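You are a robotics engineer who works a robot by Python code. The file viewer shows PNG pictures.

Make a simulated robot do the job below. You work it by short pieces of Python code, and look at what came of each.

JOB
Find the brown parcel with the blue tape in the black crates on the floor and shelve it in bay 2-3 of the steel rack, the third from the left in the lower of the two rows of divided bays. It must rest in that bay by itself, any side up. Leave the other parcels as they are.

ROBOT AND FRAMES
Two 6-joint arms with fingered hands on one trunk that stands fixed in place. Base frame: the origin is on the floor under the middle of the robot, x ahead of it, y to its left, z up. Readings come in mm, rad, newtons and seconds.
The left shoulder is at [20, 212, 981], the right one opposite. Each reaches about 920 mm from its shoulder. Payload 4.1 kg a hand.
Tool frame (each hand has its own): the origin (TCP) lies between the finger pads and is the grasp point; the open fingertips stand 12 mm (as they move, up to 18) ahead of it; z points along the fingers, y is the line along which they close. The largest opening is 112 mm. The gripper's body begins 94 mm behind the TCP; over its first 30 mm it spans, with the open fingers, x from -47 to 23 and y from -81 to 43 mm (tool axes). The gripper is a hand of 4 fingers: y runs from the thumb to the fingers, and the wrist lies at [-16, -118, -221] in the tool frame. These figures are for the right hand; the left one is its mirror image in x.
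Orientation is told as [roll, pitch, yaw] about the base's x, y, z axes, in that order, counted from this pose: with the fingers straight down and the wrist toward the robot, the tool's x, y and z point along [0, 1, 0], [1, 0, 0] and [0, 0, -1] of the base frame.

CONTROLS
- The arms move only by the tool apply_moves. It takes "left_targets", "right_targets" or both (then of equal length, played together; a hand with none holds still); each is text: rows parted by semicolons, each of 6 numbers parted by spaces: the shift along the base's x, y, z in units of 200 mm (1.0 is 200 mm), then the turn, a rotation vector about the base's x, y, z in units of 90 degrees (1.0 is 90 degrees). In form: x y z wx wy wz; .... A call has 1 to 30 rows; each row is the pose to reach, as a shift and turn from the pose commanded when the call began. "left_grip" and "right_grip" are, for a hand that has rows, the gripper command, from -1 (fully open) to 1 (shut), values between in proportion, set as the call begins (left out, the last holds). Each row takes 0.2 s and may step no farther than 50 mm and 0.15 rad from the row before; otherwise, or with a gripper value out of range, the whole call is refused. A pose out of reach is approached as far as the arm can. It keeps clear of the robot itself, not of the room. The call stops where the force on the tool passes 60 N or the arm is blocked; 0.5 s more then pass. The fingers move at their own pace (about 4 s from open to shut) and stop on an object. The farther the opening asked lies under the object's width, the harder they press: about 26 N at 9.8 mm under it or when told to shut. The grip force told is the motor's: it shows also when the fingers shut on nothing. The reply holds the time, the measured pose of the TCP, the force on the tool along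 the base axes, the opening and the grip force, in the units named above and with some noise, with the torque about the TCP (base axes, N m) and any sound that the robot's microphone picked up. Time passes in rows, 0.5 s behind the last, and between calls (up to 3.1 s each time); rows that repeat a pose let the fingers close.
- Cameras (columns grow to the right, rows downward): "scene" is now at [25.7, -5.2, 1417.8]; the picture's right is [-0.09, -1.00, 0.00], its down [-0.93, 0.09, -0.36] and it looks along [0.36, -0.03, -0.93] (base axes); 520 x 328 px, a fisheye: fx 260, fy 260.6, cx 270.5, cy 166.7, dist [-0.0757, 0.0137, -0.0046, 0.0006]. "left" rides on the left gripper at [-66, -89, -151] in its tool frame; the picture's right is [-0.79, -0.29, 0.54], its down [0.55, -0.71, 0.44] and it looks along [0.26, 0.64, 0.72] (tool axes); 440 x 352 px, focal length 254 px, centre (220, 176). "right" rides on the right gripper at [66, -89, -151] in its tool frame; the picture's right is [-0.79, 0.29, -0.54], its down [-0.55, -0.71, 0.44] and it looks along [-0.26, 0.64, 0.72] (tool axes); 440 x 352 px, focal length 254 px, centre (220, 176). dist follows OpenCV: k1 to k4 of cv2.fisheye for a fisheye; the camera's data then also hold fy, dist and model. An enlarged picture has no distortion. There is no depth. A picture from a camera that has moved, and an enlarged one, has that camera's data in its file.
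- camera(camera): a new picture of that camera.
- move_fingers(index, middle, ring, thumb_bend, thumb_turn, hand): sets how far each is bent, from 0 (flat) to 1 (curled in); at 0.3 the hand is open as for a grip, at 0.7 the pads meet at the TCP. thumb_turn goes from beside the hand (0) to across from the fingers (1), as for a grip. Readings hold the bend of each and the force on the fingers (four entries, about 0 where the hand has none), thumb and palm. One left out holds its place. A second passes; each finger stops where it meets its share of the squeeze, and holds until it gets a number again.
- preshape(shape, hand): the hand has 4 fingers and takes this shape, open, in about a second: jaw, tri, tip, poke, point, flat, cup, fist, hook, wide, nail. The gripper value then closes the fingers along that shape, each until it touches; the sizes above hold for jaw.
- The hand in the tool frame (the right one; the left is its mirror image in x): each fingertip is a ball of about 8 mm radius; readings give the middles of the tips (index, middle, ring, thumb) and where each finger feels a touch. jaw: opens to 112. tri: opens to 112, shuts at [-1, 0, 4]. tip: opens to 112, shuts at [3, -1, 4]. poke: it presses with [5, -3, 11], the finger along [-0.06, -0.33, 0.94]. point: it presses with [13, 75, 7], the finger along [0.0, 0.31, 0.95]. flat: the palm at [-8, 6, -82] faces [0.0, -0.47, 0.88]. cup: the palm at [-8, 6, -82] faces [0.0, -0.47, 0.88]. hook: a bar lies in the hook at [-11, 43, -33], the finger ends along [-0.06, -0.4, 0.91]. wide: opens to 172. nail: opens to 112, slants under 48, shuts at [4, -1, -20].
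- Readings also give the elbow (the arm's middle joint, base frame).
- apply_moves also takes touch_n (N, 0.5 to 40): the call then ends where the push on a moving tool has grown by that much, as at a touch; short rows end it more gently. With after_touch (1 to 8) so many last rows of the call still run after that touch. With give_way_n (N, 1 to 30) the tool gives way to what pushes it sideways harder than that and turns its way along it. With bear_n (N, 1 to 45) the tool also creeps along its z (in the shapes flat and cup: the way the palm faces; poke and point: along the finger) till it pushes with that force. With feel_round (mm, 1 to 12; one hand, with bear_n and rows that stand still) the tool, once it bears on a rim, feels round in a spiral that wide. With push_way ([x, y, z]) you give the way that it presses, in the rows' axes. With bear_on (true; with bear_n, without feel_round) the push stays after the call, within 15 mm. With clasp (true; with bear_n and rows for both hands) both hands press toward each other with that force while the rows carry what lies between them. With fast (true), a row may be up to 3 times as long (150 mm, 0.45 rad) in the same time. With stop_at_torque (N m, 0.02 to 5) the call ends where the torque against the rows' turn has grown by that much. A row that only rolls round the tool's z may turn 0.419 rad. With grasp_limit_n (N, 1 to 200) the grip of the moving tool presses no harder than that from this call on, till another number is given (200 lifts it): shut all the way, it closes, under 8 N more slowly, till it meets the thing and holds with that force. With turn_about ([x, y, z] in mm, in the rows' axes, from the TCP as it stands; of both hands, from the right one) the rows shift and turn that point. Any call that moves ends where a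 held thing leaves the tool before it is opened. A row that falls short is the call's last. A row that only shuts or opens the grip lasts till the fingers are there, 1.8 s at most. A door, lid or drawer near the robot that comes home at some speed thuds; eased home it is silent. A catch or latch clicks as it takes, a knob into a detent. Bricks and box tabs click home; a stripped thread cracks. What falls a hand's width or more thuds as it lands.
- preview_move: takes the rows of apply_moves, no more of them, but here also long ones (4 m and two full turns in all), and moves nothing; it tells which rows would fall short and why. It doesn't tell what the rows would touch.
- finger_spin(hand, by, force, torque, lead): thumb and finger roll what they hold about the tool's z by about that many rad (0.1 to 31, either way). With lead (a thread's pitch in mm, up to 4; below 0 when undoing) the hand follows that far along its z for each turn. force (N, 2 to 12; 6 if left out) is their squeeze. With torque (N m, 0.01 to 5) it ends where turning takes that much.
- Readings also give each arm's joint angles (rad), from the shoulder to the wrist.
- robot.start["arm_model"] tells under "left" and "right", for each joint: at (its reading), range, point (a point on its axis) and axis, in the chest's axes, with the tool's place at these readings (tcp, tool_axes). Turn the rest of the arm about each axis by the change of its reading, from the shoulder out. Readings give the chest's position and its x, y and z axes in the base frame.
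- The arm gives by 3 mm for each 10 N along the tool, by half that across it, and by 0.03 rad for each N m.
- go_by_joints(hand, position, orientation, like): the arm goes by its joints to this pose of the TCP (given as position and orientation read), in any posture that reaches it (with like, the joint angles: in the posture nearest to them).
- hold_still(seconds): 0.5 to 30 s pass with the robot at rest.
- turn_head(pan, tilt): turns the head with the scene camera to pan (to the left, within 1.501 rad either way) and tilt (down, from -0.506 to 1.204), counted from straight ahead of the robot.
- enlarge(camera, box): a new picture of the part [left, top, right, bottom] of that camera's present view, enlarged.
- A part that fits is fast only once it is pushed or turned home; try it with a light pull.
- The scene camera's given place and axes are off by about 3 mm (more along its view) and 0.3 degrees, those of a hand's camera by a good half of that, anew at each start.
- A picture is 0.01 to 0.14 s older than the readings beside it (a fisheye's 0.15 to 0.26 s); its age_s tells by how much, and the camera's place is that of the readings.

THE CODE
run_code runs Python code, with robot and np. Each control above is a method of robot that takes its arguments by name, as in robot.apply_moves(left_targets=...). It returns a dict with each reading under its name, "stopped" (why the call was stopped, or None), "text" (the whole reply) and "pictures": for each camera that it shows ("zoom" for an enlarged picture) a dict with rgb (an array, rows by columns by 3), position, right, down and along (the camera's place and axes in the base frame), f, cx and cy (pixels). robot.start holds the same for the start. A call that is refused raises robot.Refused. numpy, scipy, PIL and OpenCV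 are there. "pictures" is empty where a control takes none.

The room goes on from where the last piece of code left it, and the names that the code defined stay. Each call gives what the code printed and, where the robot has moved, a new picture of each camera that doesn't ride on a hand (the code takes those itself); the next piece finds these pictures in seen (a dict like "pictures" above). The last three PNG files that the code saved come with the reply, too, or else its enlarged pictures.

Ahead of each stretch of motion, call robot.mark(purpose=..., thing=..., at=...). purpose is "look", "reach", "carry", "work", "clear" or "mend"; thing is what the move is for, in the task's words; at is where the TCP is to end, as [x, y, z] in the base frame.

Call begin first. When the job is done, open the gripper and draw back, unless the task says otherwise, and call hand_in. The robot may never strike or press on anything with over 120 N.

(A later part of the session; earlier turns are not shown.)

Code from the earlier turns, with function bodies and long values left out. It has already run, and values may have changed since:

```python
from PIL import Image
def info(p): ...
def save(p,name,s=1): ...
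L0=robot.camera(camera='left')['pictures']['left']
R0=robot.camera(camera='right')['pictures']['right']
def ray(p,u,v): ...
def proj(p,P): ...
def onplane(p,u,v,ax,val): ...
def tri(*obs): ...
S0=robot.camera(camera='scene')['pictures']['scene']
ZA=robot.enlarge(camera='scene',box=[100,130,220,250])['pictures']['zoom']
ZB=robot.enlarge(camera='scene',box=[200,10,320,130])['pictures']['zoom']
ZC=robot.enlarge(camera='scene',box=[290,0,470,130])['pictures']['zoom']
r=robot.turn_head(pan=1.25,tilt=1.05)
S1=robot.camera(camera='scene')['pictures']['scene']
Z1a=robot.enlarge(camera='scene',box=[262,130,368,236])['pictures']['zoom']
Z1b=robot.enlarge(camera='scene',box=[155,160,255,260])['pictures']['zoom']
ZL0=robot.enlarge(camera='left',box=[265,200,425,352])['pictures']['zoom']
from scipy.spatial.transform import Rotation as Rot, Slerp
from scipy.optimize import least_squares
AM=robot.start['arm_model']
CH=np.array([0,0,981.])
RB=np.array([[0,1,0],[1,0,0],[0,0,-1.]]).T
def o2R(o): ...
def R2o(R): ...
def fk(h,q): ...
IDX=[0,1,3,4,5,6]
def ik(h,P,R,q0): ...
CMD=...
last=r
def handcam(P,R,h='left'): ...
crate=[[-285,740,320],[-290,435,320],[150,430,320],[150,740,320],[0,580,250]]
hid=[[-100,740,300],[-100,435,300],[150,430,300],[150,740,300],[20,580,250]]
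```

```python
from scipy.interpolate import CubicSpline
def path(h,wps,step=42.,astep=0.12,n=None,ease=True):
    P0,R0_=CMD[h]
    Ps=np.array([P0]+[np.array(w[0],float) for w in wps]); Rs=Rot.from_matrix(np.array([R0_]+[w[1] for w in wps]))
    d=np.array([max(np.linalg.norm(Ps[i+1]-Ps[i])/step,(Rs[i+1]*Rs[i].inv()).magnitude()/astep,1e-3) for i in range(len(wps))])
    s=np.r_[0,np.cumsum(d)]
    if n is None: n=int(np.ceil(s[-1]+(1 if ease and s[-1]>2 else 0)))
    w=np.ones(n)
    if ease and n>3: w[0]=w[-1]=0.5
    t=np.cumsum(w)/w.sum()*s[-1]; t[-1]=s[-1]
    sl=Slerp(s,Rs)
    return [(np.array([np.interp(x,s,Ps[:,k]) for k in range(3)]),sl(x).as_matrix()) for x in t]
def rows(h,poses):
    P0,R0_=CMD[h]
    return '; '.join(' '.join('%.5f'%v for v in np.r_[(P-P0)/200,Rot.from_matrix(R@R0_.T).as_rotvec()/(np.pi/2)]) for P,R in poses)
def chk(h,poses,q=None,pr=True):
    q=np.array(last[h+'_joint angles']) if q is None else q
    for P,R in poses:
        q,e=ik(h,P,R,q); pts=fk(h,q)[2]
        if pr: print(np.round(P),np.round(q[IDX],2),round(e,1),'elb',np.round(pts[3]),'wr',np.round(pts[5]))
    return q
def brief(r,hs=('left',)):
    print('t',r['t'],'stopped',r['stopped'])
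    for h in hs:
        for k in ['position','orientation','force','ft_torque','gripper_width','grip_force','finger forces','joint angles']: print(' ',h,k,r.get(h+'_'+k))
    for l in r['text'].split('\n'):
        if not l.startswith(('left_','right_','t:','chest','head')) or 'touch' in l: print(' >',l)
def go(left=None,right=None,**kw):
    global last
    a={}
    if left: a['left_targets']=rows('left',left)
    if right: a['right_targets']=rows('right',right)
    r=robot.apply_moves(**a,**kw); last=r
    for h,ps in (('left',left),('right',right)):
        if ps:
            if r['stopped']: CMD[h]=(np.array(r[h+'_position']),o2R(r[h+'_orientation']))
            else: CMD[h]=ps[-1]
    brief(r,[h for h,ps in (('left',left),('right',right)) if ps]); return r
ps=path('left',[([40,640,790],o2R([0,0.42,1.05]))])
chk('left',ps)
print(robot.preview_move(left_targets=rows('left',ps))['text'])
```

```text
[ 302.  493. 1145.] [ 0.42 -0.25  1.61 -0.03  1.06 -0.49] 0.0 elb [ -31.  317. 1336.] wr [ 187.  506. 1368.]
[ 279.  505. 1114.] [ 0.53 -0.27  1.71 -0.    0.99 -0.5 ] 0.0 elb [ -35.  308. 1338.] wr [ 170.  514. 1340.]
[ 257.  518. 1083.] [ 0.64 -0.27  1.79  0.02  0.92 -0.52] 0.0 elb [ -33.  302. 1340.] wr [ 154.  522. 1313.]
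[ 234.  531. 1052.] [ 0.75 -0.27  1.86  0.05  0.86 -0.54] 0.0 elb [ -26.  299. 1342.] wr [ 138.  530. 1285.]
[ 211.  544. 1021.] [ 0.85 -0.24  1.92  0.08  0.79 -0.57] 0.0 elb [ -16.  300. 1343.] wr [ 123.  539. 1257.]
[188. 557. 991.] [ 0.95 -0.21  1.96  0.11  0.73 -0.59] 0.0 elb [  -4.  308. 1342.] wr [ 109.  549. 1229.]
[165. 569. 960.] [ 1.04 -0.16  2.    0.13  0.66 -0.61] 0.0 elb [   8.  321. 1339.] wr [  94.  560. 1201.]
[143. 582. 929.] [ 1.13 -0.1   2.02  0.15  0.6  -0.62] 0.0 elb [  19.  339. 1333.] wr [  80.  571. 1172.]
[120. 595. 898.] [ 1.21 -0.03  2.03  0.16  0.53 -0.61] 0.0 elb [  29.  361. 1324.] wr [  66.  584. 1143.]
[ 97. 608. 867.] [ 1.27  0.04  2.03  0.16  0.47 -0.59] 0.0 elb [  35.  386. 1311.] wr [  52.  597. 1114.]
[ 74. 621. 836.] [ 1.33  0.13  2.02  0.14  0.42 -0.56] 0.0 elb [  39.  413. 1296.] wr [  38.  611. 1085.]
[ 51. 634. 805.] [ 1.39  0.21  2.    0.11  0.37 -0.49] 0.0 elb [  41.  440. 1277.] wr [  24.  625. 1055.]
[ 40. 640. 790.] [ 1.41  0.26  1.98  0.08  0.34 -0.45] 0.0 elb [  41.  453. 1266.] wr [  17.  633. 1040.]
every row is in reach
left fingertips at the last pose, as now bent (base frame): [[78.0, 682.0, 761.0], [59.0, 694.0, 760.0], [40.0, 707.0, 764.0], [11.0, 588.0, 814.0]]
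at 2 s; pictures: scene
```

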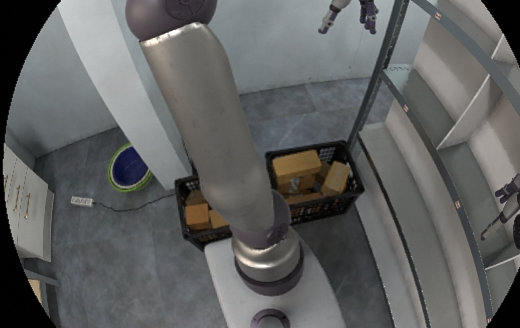

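```python
robot.mark(purpose='reach',thing='the brown parcel with the blue tape',at=[40,640,790])
r=go(left=ps)
L1=robot.camera(camera='left')['pictures']['left']; save(L1,'l1.png',2); print(info(L1))
ZL1=robot.enlarge(camera='left',box=[200,120,440,340])['pictures']['zoom']; save(ZL1,'zl1.png',2); print(info(ZL1))
```

```text
t 5.0 stopped None
  left position [40.7, 638.5, 789.7]
  left orientation [-0.002, 0.421, 1.046]
  left force [-0.3, 0.3, 0.5]
  left ft_torque [0.0, 0.0, -0.04]
  left gripper_width 111.8
  left grip_force 0.0
  left finger forces [0.0, 0.1, 0.1, 0.0, 0.0, 0.0]
  left joint angles [1.412, 0.258, 0.0, 1.983, 0.093, 0.347, -0.464]
 > left joints allow a turn about the tool's z of: [2.793, 0.0]
{'position': [86.9, 587.1, 963.3], 'right': [0.4465, -0.8131, -0.3736], 'down': [-0.8916, -0.4395, -0.1091], 'along': [-0.0755, 0.3818, -0.9212], 'f': 253.6, 'cx': 220.0, 'cy': 176.0, 'age_s': 0.03}
{'position': [86.9, 587.1, 963.3], 'right': [0.4465, -0.8131, -0.3736], 'down': [-0.8916, -0.4395, -0.1091], 'along': [-0.0755, 0.3818, -0.9212], 'f': 405.7, 'cx': 88.0, 'cy': 89.6, 'age_s': 0.03}
at 5 s; pictures: scene, l1.png, zl1.png
```

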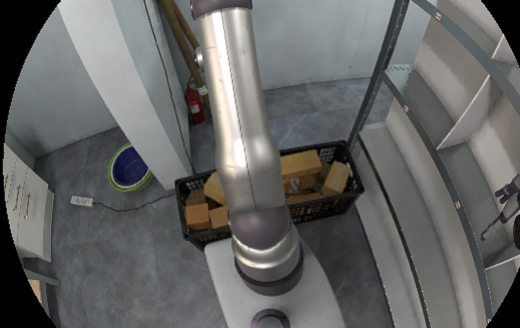

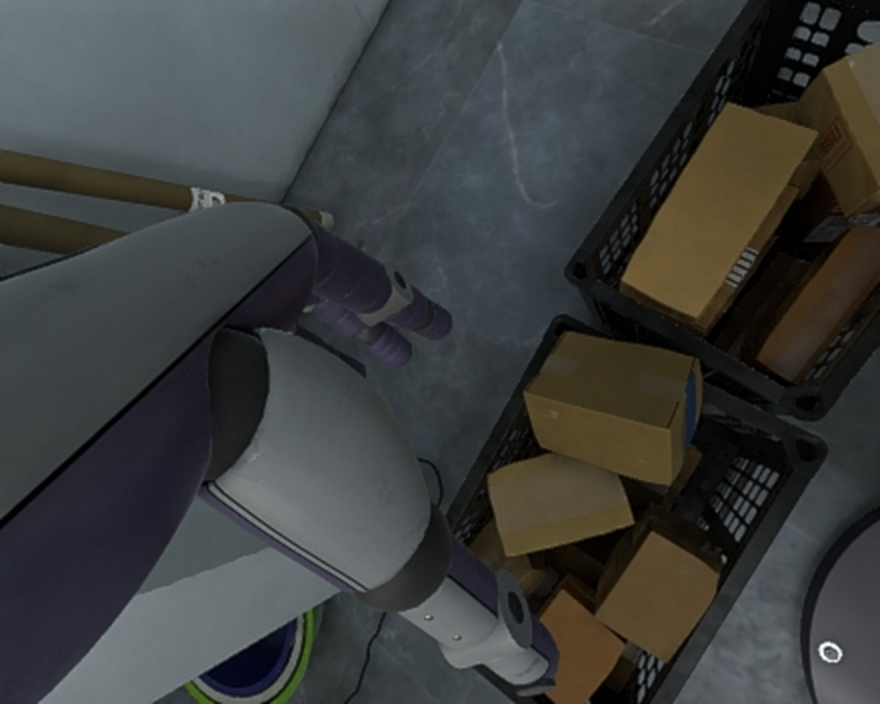

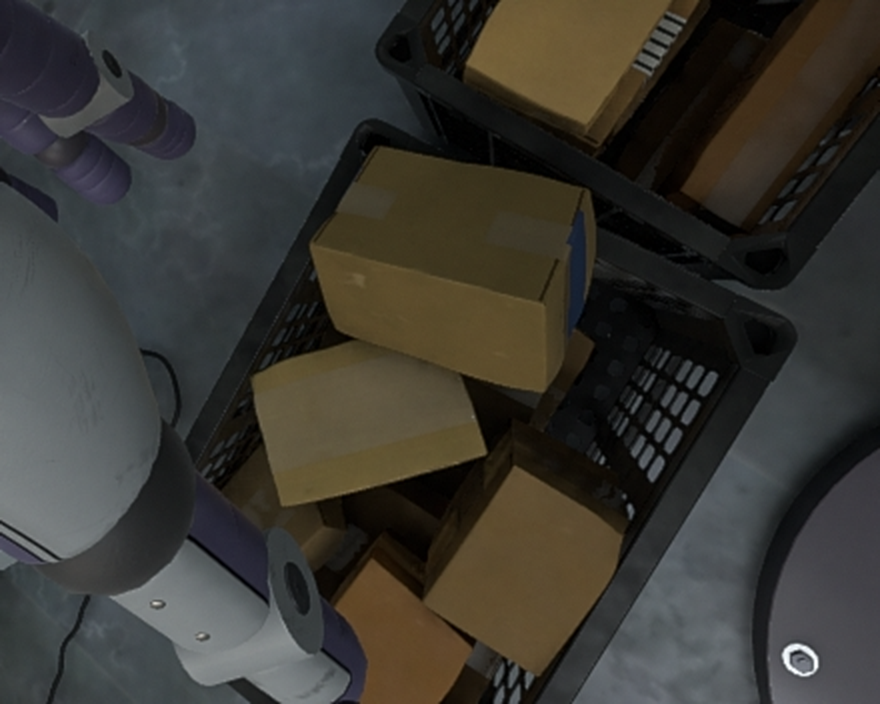

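```python
def saveg(p,name,s=2,g=0.6):
    a=(255*(p['rgb']/255.)**g).astype(np.uint8); im=Image.fromarray(a); im.resize((int(im.width*s),int(im.height*s)),Image.LANCZOS).save(name)
ZL1b=robot.enlarge(camera='left',box=[250,155,370,251])['pictures']['zoom']; saveg(ZL1b,'zl1b.png',2.5); print(info(ZL1b))
Z2=robot.enlarge(camera='scene',box=[180,140,300,260])['pictures']['zoom']; saveg(Z2,'z2.png',2)
saveg(ZA,'za.png',2)
```

```text
{'position': [86.9, 587.1, 963.3], 'right': [0.4465, -0.8131, -0.3736], 'down': [-0.8916, -0.4395, -0.1091], 'along': [-0.0755, 0.3818, -0.9212], 'f': 929.7, 'cx': -110.0, 'cy': 77.0, 'age_s': 0.03}
at 5 s; pictures: zl1b.png, z2.png, za.png
```

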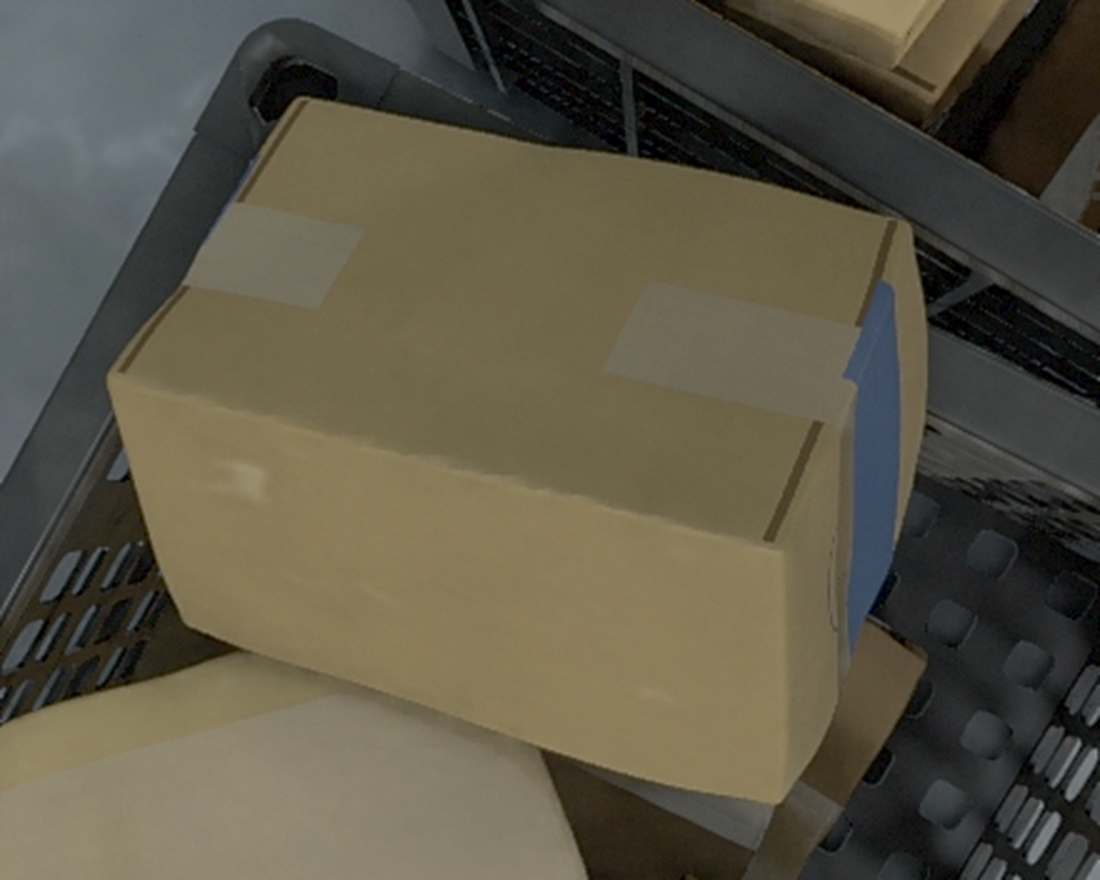

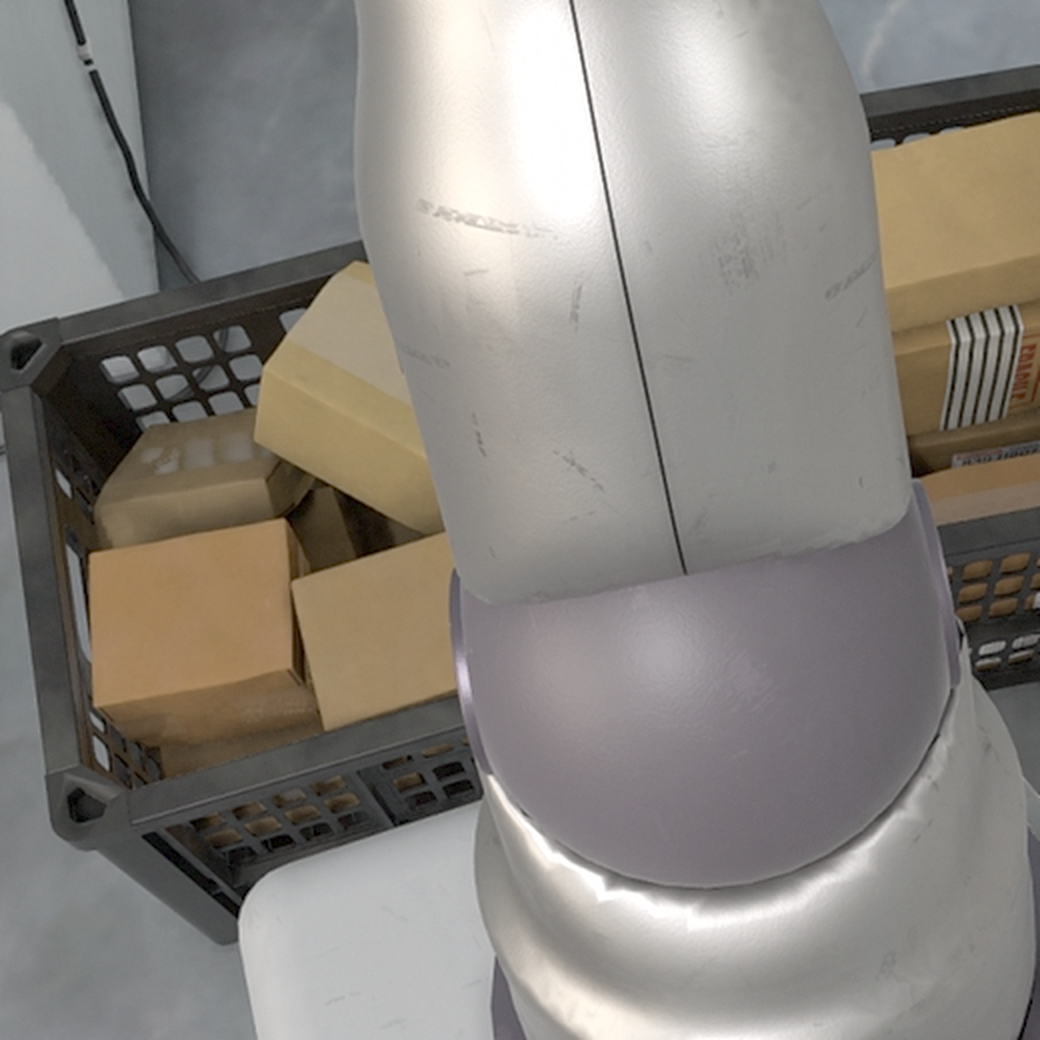

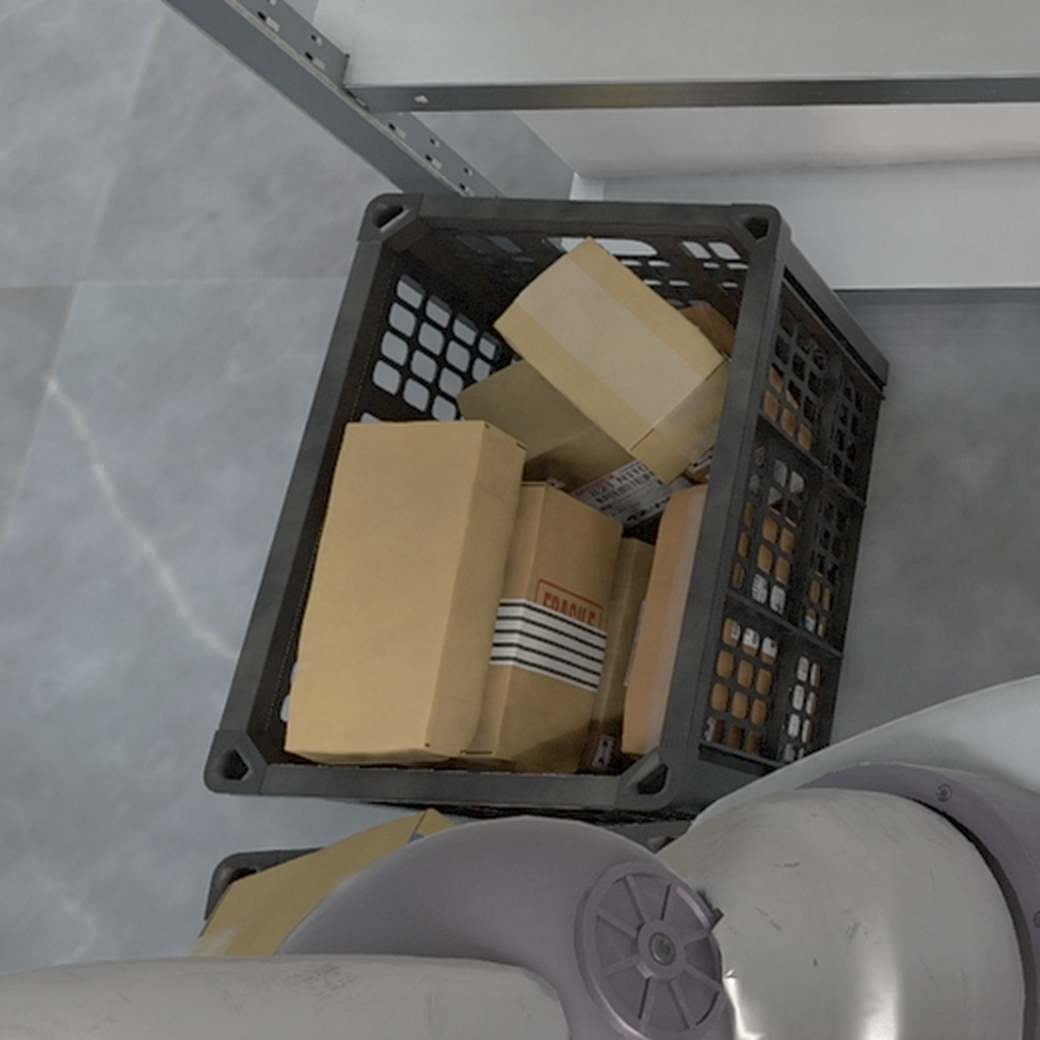

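```python
print('A',tri((ZL1b,300/2.5,97/2.5),(ZA,232/2,884/2)))
print('B',tri((ZL1b,910/2.5,222/2.5),(ZA,431/2,809/2)))
print('crate corner hole',tri((ZL1b,292/2.5,90/2.5),(ZA,240/2,880/2)))
print('front crate hole',tri((ZL1,400/2,48/2),(ZA,233/2,766/2),(Z1a,62/2,252/2)))
# box axes: u along length (toward left/+y end), v toward front, w up
SG=dict(A=(1,1,1),B=(-1,1,1),C=(-1,-1,1),D=(1,-1,1),E=(1,-1,-1),F=(-1,-1,-1),G=(-1,1,-1),H=(1,1,-1))
def corner(x,k):
    R=Rot.from_rotvec(x[3:6]).as_matrix(); s=SG[k]
    return x[:3]+R@(np.array([s[1],s[0],s[2]])*x[6:9]/2)
obs=[(ZL1b,k,u/2.5,v/2.5) for k,u,v in [('A',298,95),('B',912,221),('C',783,549),('D',105,378),('E',186,626),('F',781,805)]]+[(ZA,'A',116,442),(ZA,'B',215.5,404.5)]
def fitbox(obs,x0):
    s=least_squares(lambda x:np.concatenate([(proj(p,corner(x,k))-[u,v])/p['f']*np.linalg.norm(x[:3]-p['position']) for p,k,u,v in obs]),x0)
    print('res mm',np.round(s.fun,1)); x=s.x
    print('centre',np.round(x[:3],1),'dims',np.round(x[6:],1)); print(np.round(Rot.from_rotvec(x[3:6]).as_matrix().T,3))
    for k in SG: print(k,np.round(corner(x,k)))
    return x
BX=fitbox(obs,np.array([90,630,320,0,0,0.3,80,160,100.]))
```

```text
A (array([130.1, 710.3, 337.6]), [1.2, 1.2])
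B (array([160.1, 566.9, 376.6]), [1.0, 1.0])
crate corner hole (array([132.9, 716.3, 321.3]), [0.4, 0.4])
front crate hole (array([207.4, 733.2, 319.5]), [2.3, 0.8, 1.8])
res mm [-0.6  3.5  0.7 -0.3 -2.8  0.4  3.5 -0.5 -0.3 -2.3 -0.7  2.2 -1.8  1.1
  1.1 -3.8]
centre [ 77.7 620.4 353.9] dims [101.8 151.2  95. ]
[[ 0.792  0.039 -0.609]
 [-0.226  0.946 -0.234]
 [ 0.567  0.323  0.758]]
A [128. 709. 341.]
B [162. 566. 377.]
C [ 81. 562. 439.]
D [ 47. 705. 403.]
E [ -7. 675. 331.]
F [ 28. 532. 367.]
G [108. 536. 305.]
H [ 74. 679. 269.]
at 5 s; pictures: none, as the robot has not moved
```

```python
P0l=np.array(robot.start['left_position']); R0l=o2R(robot.start['left_orientation'])
def tool0(X): return np.round(R0l.T@(X-P0l))
for n,a,b in [('thumb cap',(515,608),(988,72)),('thumb ball',(405,560),(1003,25)),('thumb tip',(535,672),(966,92)),('index cap',(400,283),(1130,33)),('index tip',(438,323),(1120,93))]:
    X,e=tri((L0,a[0]/2,a[1]/2),(S1,b[0]/3,b[1]/3)); print(n,tool0(X),e, 'plane',tool0(onplane(L0,a[0]/2,a[1]/2,1,486.1-(12 if 'index' in n else 0))))
print('thumb inner outline',[tool0(onplane(L0,u/2,v/2,1,486.1)).tolist() for u,v in [(300,335),(370,385),(415,455),(445,520),(480,560),(540,625),(560,660)]])
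print('index inner outline',[tool0(onplane(L0,u/2,v/2,1,474.1)).tolist() for u,v in [(300,320),(315,292),(355,315),(400,328),(430,338)]])
im=Image.fromarray(S1['rgb']).crop((300,0,400,50)).resize((1200,600),Image.LANCZOS); im.save('h.png')
# rack
print('lab11',tri((S1,1314/3,47/3),(L0,261/2,46/2),(S0,217/3,13/3)))
print('lab21',tri((S1,1217/3,324/3),(L0,529/2,300/2),(S0,373/3,233/3),(R0,46/2,23/2)))
print('lab22',tri((S1,1374/3,613/3),(ZB,305/2,545/2),(R0,319/2,367/2)))
print('div12 foot',tri((S1,1312/3,447/3),(L0,676/2,191/2),(S0,511/3,193/3),(R0,194/2,178/2)))
print('div12 back foot',tri((S1,1403/3,425/3),(S0,547/3,92/3),(R0,343/2,147/2)))
```

```text
thumb cap [-14. -59. -23.] [0.9, 0.9] plane [ -0. -50.  13.]
thumb ball [-10. -50. -59.] [0.8, 0.8] plane [ -0. -43. -43.]
thumb tip [ -5. -70.  -1.] [0.0, 0.0] plane [ -0. -68.  10.]
index cap [-32.  34. -62.] [8.1, 8.1] plane [-12.  83. -11.]
index tip [-18.  58.  -3.] [0.4, 0.4] plane [-12.  76.  16.]
thumb inner outline [[-0.0, 20.0, -69.0], [-0.0, 17.0, -38.0], [-0.0, -5.0, -22.0], [-0.0, -26.0, -16.0], [-0.0, -37.0, -1.0], [-0.0, -55.0, 28.0], [-0.0, -65.0, 33.0]]
index inner outline [[-12.0, 7.0, -83.0], [-12.0, 25.0, -74.0], [-12.0, 28.0, -56.0], [-12.0, 42.0, -27.0], [-12.0, 54.0, -1.0]]
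lab11 (array([ 633.2,  489.7, 1216.4]), [2.6, 2.0, 3.9])
lab21 (array([631.8, 457. , 838. ]), [2.4, 1.8, 2.3, 0.8])
lab22 (array([597.8,  73.1, 843.7]), [0.8, 1.6, 1.0])
div12 foot (array([622.5, 263.1, 859.9]), [1.1, 0.9, 1.7, 0.9])
div12 back foot (array([767. , 233. , 886.5]), [3.4, 2.4, 2.4])
at 5 s; pictures: h.png
```

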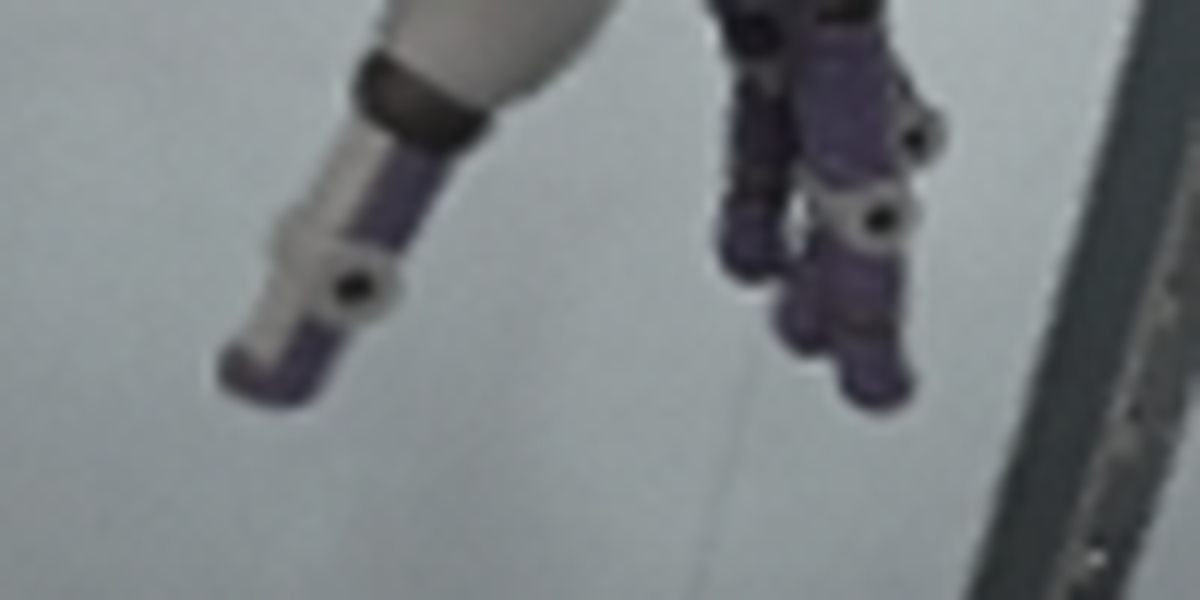

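```python
ZS=860.
for n,p,u,v in [('div23 foot',ZB,864/2,490/2),('div23 back',ZB,829/2,186/2),('div23 foot',ZC,54/2,682/2),('div34 foot',ZC,477/2,677/2),('div34 back',ZC,424/2,545/2),('edge',ZC,250/2,683/2),('edge',ZB,0,508/2),('edge',ZB,519,496/2),('back',ZC,250/2,546/2),('div12 foot',S0,511/3,193/3),('div12 back',S0,547/3,92/3)]:
    print(n,np.round(onplane(p,u,v,2,ZS)))
def frame(y,z):
    y=np.array(y,float);z=np.array(z,float); y/=np.linalg.norm(y); z=z-y*(z@y); z/=np.linalg.norm(z); return np.array([np.cross(y,z),y,z]).T
Rb=Rot.from_rotvec(BX[3:6]).as_matrix()
for a in [-20,0,20,40]:
    ar=np.radians(a); z=-np.cos(ar)*Rb[:,2]+np.sin(ar)*Rb[:,1]; Rg=frame(Rb[:,0],z); Pg=BX[:3]+Rb[:,2]*20
    for q0 in ([1.5,1.4,0,1.0,1.5,0.5,-2],[1.5,1.4,0,1.0,-0.5,-0.5,0]):
        q,e=ik('left',Pg,Rg,q0); q2,e2=ik('left',Pg+[80,-30,200],Rg,q); print(a,np.round(q[IDX],2),round(e,1),np.round(q2[IDX],2),round(e2,1))
```

```text
div23 foot [ 588. -165.  860.]
div23 back [ 769. -175.  860.]
div23 foot [ 589. -166.  860.]
div34 foot [ 557. -571.  860.]
div34 back [ 738. -578.  860.]
edge [ 570. -352.  860.]
edge [612. 196. 860.]
edge [ 578. -237.  860.]
back [ 754. -397.  860.]
div12 foot [621. 261. 860.]
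div12 back [800. 245. 860.]
-20 [ 1.37  1.75  0.19  0.14  1.26 -0.99] 29.7 [ 1.21  1.1   1.12  0.19  1.03 -0.89] 0.0
-20 [ 1.6   1.63  0.58 -2.86 -1.02  1.82] 49.3 [ 1.45  1.05  1.33 -2.86 -0.88  1.94] 27.1
0 [ 1.31  1.51  0.83 -0.01  0.68 -1.07] 0.0 [ 1.11  0.94  1.54 -0.05  0.55 -0.84] 0.0
0 [ 1.31  1.51  0.83 -0.01  0.68 -1.07] 0.0 [ 1.11  0.94  1.54 -0.05  0.55 -0.84] 0.0
20 [ 1.45  1.35  1.47 -2.47  0.09  1.02] 0.0 [ 1.22  0.83  2.03 -2.09  0.16  0.87] 0.0
20 [ 1.45  1.35  1.47 -2.47  0.09  1.02] 0.0 [ 1.22  0.83  2.03 -2.09  0.16  0.87] 0.0
40 [ 1.22  1.38  1.45  0.56 -0.38 -2.01] 0.0 [ 1.01  0.87  1.87  1.04 -0.38 -2.31] 0.0
40 [ 1.22  1.38  1.45  0.56 -0.38 -2.01] 0.0 [ 1.01  0.87  1.87  1.04 -0.38 -2.31] 0.0
at 5 s; pictures: none, as the robot has not moved
```

```python
ar=np.radians(3); Rg=frame(Rb[:,0]+[0,0.04,0.05],-np.cos(ar)*Rb[:,2]+np.sin(ar)*Rb[:,1])
Ppre=np.array([150,625,560.])
c=handcam(Ppre,Rg); print(c['position'],{k:np.round(proj(c,corner(BX,k))).tolist() for k in SG})
ps=path('left',[(Ppre,Rg)]); chk('left',ps)
print(robot.preview_move(left_targets=rows('left',ps))['text'])
```

```text
[173.20398497 593.42621861 743.77981774] {'A': [195.0, 237.0], 'B': [274.0, 186.0], 'C': [307.0, 251.0], 'D': [208.0, 303.0], 'E': [245.0, 309.0], 'F': [332.0, 267.0], 'G': [300.0, 210.0], 'H': [229.0, 252.0]}
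[ 47. 639. 776.] [ 1.4   0.3   1.97  0.09  0.34 -0.49] 0.0 elb [  45.  464. 1257.] wr [  24.  637. 1026.]
[ 61. 637. 747.] [ 1.36  0.38  1.94  0.09  0.33 -0.57] 0.0 elb [  55.  483. 1236.] wr [ 40. 646. 997.]
[ 74. 635. 718.] [ 1.33  0.46  1.9   0.09  0.34 -0.64] 0.0 elb [  66.  501. 1213.] wr [ 58. 655. 968.]
[ 88. 633. 689.] [ 1.3   0.54  1.85  0.07  0.34 -0.7 ] 0.0 elb [  79.  517. 1189.] wr [ 76. 663. 939.]
[102. 632. 661.] [ 1.27  0.63  1.8   0.05  0.36 -0.75] 0.0 elb [  93.  531. 1163.] wr [ 95. 670. 909.]
[116. 630. 632.] [ 1.24  0.71  1.73  0.03  0.39 -0.8 ] 0.0 elb [ 108.  541. 1135.] wr [115. 677. 879.]
[129. 628. 603.] [ 1.21  0.8   1.66  0.01  0.42 -0.85] 0.0 elb [ 123.  549. 1105.] wr [136. 683. 848.]
[143. 626. 574.] [ 1.18  0.89  1.57 -0.02  0.46 -0.9 ] 0.0 elb [ 138.  554. 1074.] wr [158. 688. 818.]
[150. 625. 560.] [ 1.17  0.94  1.52 -0.03  0.49 -0.93] 0.0 elb [ 146.  556. 1058.] wr [169. 691. 802.]
every row is in reach
left fingertips at the last pose, as now bent (base frame): [[202.0, 617.0, 523.0], [198.0, 639.0, 518.0], [195.0, 662.0, 517.0], [97.0, 619.0, 595.0]]
at 5 s; pictures: scene
```

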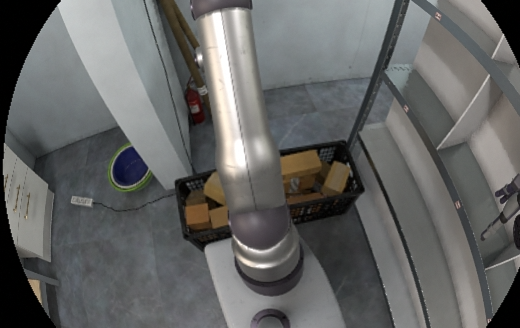

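```python
for Ppre in ([170,680,560.],[190,690,540.],[175,690,545],[160,690,560]):
    Ppre=np.array(Ppre,float);c=handcam(Ppre,Rg); print(np.round(c['position']),{k:np.round(proj(c,corner(BX,k))).tolist() for k in SG}, np.round(ik('left',Ppre,Rg,last['left_joint angles'])[0],2))
```

```text
[193. 648. 744.] {'A': [232.0, 238.0], 'B': [317.0, 186.0], 'C': [361.0, 252.0], 'D': [252.0, 305.0], 'E': [283.0, 311.0], 'F': [377.0, 269.0], 'G': [336.0, 210.0], 'H': [261.0, 252.0]} [ 1.17  1.04  0.    1.19 -0.02  0.72 -0.94]
[213. 658. 724.] {'A': [241.0, 251.0], 'B': [334.0, 197.0], 'C': [387.0, 272.0], 'D': [266.0, 326.0], 'E': [296.0, 329.0], 'F': [398.0, 286.0], 'G': [352.0, 221.0], 'H': [271.0, 264.0]} [ 1.15  1.13  0.    1.04 -0.03  0.78 -0.92]
[198. 658. 729.] {'A': [238.0, 241.0], 'B': [328.0, 187.0], 'C': [378.0, 257.0], 'D': [261.0, 312.0], 'E': [292.0, 318.0], 'F': [391.0, 274.0], 'G': [347.0, 212.0], 'H': [268.0, 255.0]} [ 1.17  1.1   0.    1.08 -0.02  0.76 -0.95]
[183. 658. 744.] {'A': [235.0, 230.0], 'B': [321.0, 176.0], 'C': [367.0, 241.0], 'D': [257.0, 296.0], 'E': [287.0, 303.0], 'F': [381.0, 259.0], 'G': [340.0, 202.0], 'H': [264.0, 245.0]} [ 1.19  1.05  0.    1.14 -0.01  0.75 -0.97]
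at 5 s; pictures: none, as the robot has not moved
```

```python
Ppre=np.array([170,680,550.])
ps=path('left',[(Ppre,Rg)])
robot.mark(purpose='reach',thing='the brown parcel with the blue tape',at=Ppre.tolist())
r=go(left=ps)
L2=robot.camera(camera='left')['pictures']['left']; saveg(L2,'l2.png',2); print(info(L2))
ZL2=robot.enlarge(camera='left',box=[210,165,410,325])['pictures']['zoom']; saveg(ZL2,'zl2.png',2.5); print(info(ZL2))
```

```text
t 7.3 stopped None
  left position [170.6, 677.9, 549.3]
  left orientation [-0.217, 0.614, 0.096]
  left force [-0.4, -0.2, -0.8]
  left ft_torque [0.0, 0.01, 0.01]
  left gripper_width 111.8
  left grip_force 0.0
  left finger forces [0.0, 0.0, 0.1, 0.1, 0.0, 0.0]
  left joint angles [1.173, 1.061, 0.0, 1.178, -0.026, 0.712, -0.941]
 > left joints allow a turn about the tool's z of: [0.524, -0.175]
{'position': [193.4, 648.8, 733.7], 'right': [-0.3536, -0.927, -0.1248], 'down': [-0.9323, 0.3602, -0.0343], 'along': [0.0767, 0.1042, -0.9916], 'f': 253.6, 'cx': 220.0, 'cy': 176.0, 'age_s': 0.021}
{'position': [193.4, 648.8, 733.7], 'right': [-0.3536, -0.927, -0.1248], 'down': [-0.9323, 0.3602, -0.0343], 'along': [0.0767, 0.1042, -0.9916], 'f': 557.8, 'cx': 22.0, 'cy': 24.2, 'age_s': 0.021}
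at 7 s; pictures: scene, l2.png, zl2.png
```

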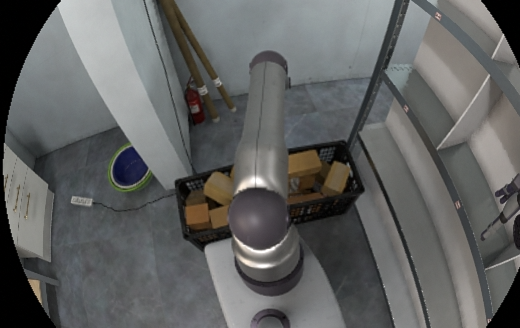

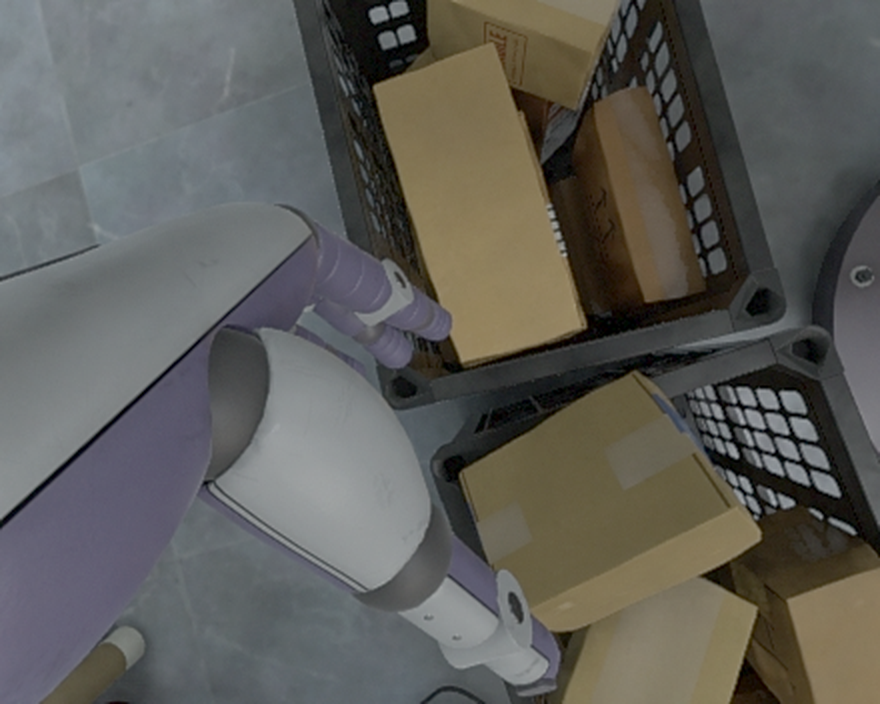

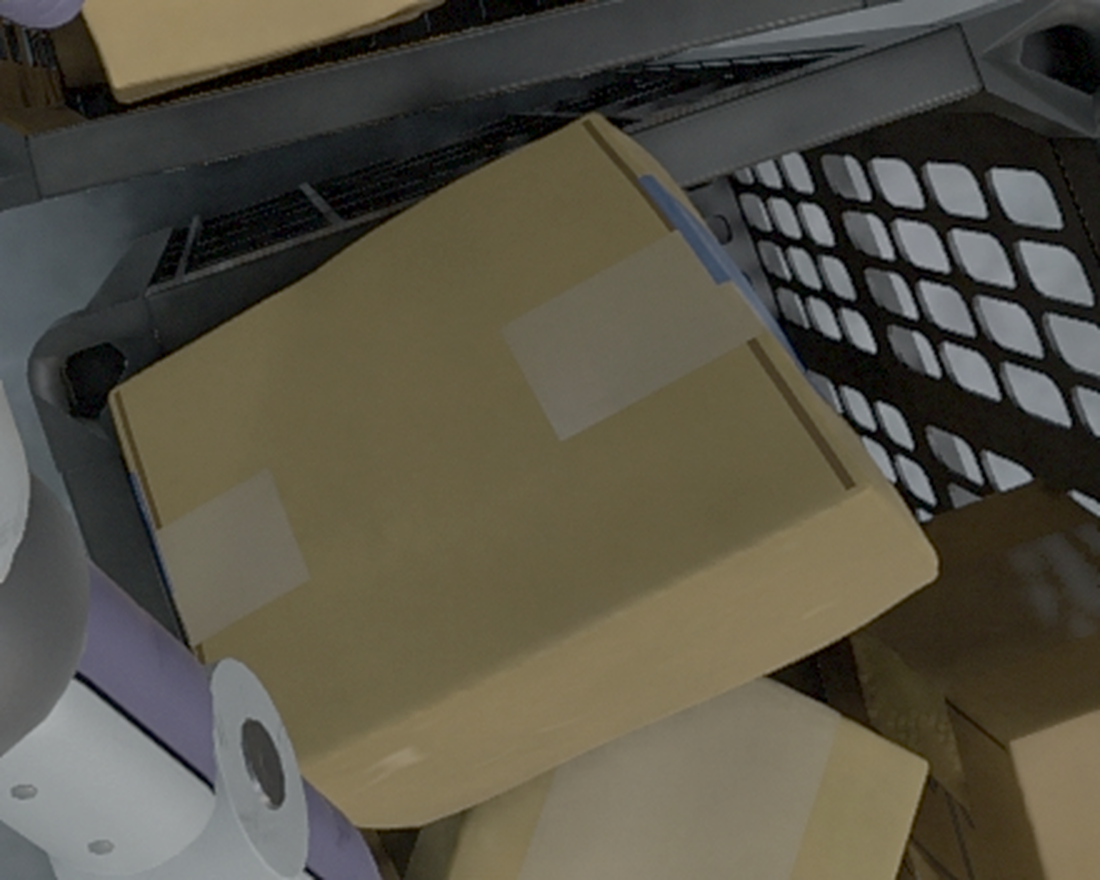

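```python
F={'A':((298,96),(107,391)),'B':((910,221),(594,112)),'C':((783,549),(868,486)),'F':((781,804),(940,574)),
'slitB':((893,222),(587,122)),'slitC':((770,539),(851,488)),'slitA':((305,100),(117,393)),
't1':((655,282),(502,329)),'t2':((604,369),(561,441)),'t3':((365,230),(269,469)),'t4':((321,307),(310,579)),
's1':((818,423),(753,340)),'s2':((240,202),(157,529)),'s3':((185,287),(197,646)),'spot':((243,480),(400,762)),'hole':((293,91),(95,380))}
T={}
for k,(a,b) in F.items():
    T[k],e=tri((ZL1b,a[0]/2.5,a[1]/2.5),(ZL2,b[0]/2.5,b[1]/2.5)); print(k,T[k],e)
print('AB',np.linalg.norm(T['A']-T['B']),'BC',np.linalg.norm(T['C']-T['B']),'CF',np.linalg.norm(T['C']-T['F']))
X=np.array([T[k] for k in ['slitA','slitB','slitC','t1','t2','t3','t4','s1','s2','s3']]); u,s,vt=np.linalg.svd(X-X.mean(0)); print(vt[2],np.round((X-X.mean(0))@vt[2],1))
obs2=obs+[(ZL2,k,F[k][1][0]/2.5,F[k][1][1]/2.5) for k in 'ABCF']
BX=fitbox(obs2,BX)
print('neigh',tri((ZL1,486/2,454/2),(ZL2,929/2.5,763/2.5)))
print('front big',tri((ZL1,465/2,68/2),(ZL2,115/2.5,92/2.5)),tri((ZL1,584/2,126/2),(L2,585/2,326/2)))
```

```text
A [131.2 710.7 335.8] [0.6, 0.6]
B [161.2 566.8 377.7] [0.3, 0.3]
C [ 82.5 561.1 445. ] [0.2, 0.2]
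F [ 30.4 532.4 373.9] [0.3, 0.3]
slitB [159.4 569.6 378.8] [0.5, 0.5]
slitC [ 83.1 564.1 444.8] [0.3, 0.3]
slitA [130.7 707.4 341.6] [0.6, 0.6]
t1 [123.  608.2 394. ] [0.4, 0.4]
t2 [ 99.9 608.  413.6] [0.2, 0.2]
t3 [105.7 672.9 376.2] [0.5, 0.5]
t4 [ 83.9 671.2 396.8] [0.3, 0.3]
s1 [109.4 565.2 423.7] [0.4, 0.4]
s2 [ 98.4 705.9 366.2] [0.3, 0.3]
s3 [ 73.2 704.4 383.9] [0.4, 0.4]
spot [ 39.  667.5 399. ] [0.7, 0.7]
hole [133.  715.5 320.4] [0.7, 0.7]
AB 152.84901046457585 BC 103.70858209425099 CF 92.70010787480243
[-0.59013527 -0.34243561 -0.73108017] [-1.2  1.8  0.5 -1.  -1.7  0.  -1.6  0.   0.4  2.8]
res mm [ 0.1  3.   1.9 -0.5 -2.   1.5  3.5 -0.  -0.7 -2.6 -0.4  2.3 -2.3  0.1
  1.  -4.5  1.9  3.4  0.6 -1.7 -2.6  0.4 -0.7  1.1]
centre [ 78.2 620.1 356.6] dims [102.9 151.   93.3]
[[ 0.792  0.039 -0.609]
 [-0.224  0.947 -0.232]
 [ 0.568  0.32   0.758]]
A [128. 708. 343.]
B [162. 566. 378.]
C [ 81. 562. 441.]
D [ 47. 704. 406.]
E [ -6. 675. 335.]
F [ 28. 532. 370.]
G [109. 536. 307.]
H [ 76. 679. 272.]
neigh (array([-30.5, 542.1, 338. ]), [0.8, 0.8])
front big (array([209.4, 677.5, 343.7]), [0.5, 0.5]) (array([200.4, 586.5, 367.8]), [2.1, 2.1])
at 7 s; pictures: none, as the robot has not moved
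```

```python
import os; print(sorted(os.listdir('.')))
im=Image.open('004_zoom.png'); print(im.info)
im.crop((0,250,170,400)).resize((1190,1050),Image.LANCZOS).save('h.png')
ZR=robot.enlarge(camera='scene',box=[460,160,520,250])['pictures']['zoom']; saveg(ZR,'zr.png',2,0.8)
ZH=robot.enlarge(camera='left',box=[120,90,250,200])['pictures']['zoom']; saveg(ZH,'zh.png',2,0.7)
```

```text
['.link', '.mark', '.new', '.shown', 'h.png', 'l0.png', 'l1.png', 'l2.png', 'now.json', 'pics', 'printed.txt', 'r0.png', 's0.png', 's1.png', 'z0.png', 'z1a.png', 'z1b.png', 'z2.png', 'za.png', 'zb.png', 'zc.png', 'zl0.png', 'zl1.png', 'zl1b.png', 'zl2.png']
Traceback (most recent call last):
  File "code18", line 3, in <module>
    im=Image.open('004_zoom.png'); print(im.info)
FileNotFoundError: [Errno 2] No such file or directory: '004_zoom.png'
at 7 s; pictures: none, as the robot has not moved
```

```python
print(sorted(os.listdir('pics'))[:8])
im=Image.open('pics/004_zoom.png'); print(im.info)
im.crop((0,250,170,400)).resize((1190,1050),Image.LANCZOS).save('h.png')
ZR=robot.enlarge(camera='scene',box=[460,160,520,250])['pictures']['zoom']; saveg(ZR,'zr.png',2,0.8)
ZH=robot.enlarge(camera='left',box=[120,90,250,200])['pictures']['zoom']; saveg(ZH,'zh.png',2,0.7)
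```

```text
['000_left.json', '000_left.png', '000_right.json', '000_right.png', '000_scene.json', '000_scene.png', '001_scene.json', '001_scene.png']
{}
at 7 s; pictures: h.png, zr.png, zh.png
```

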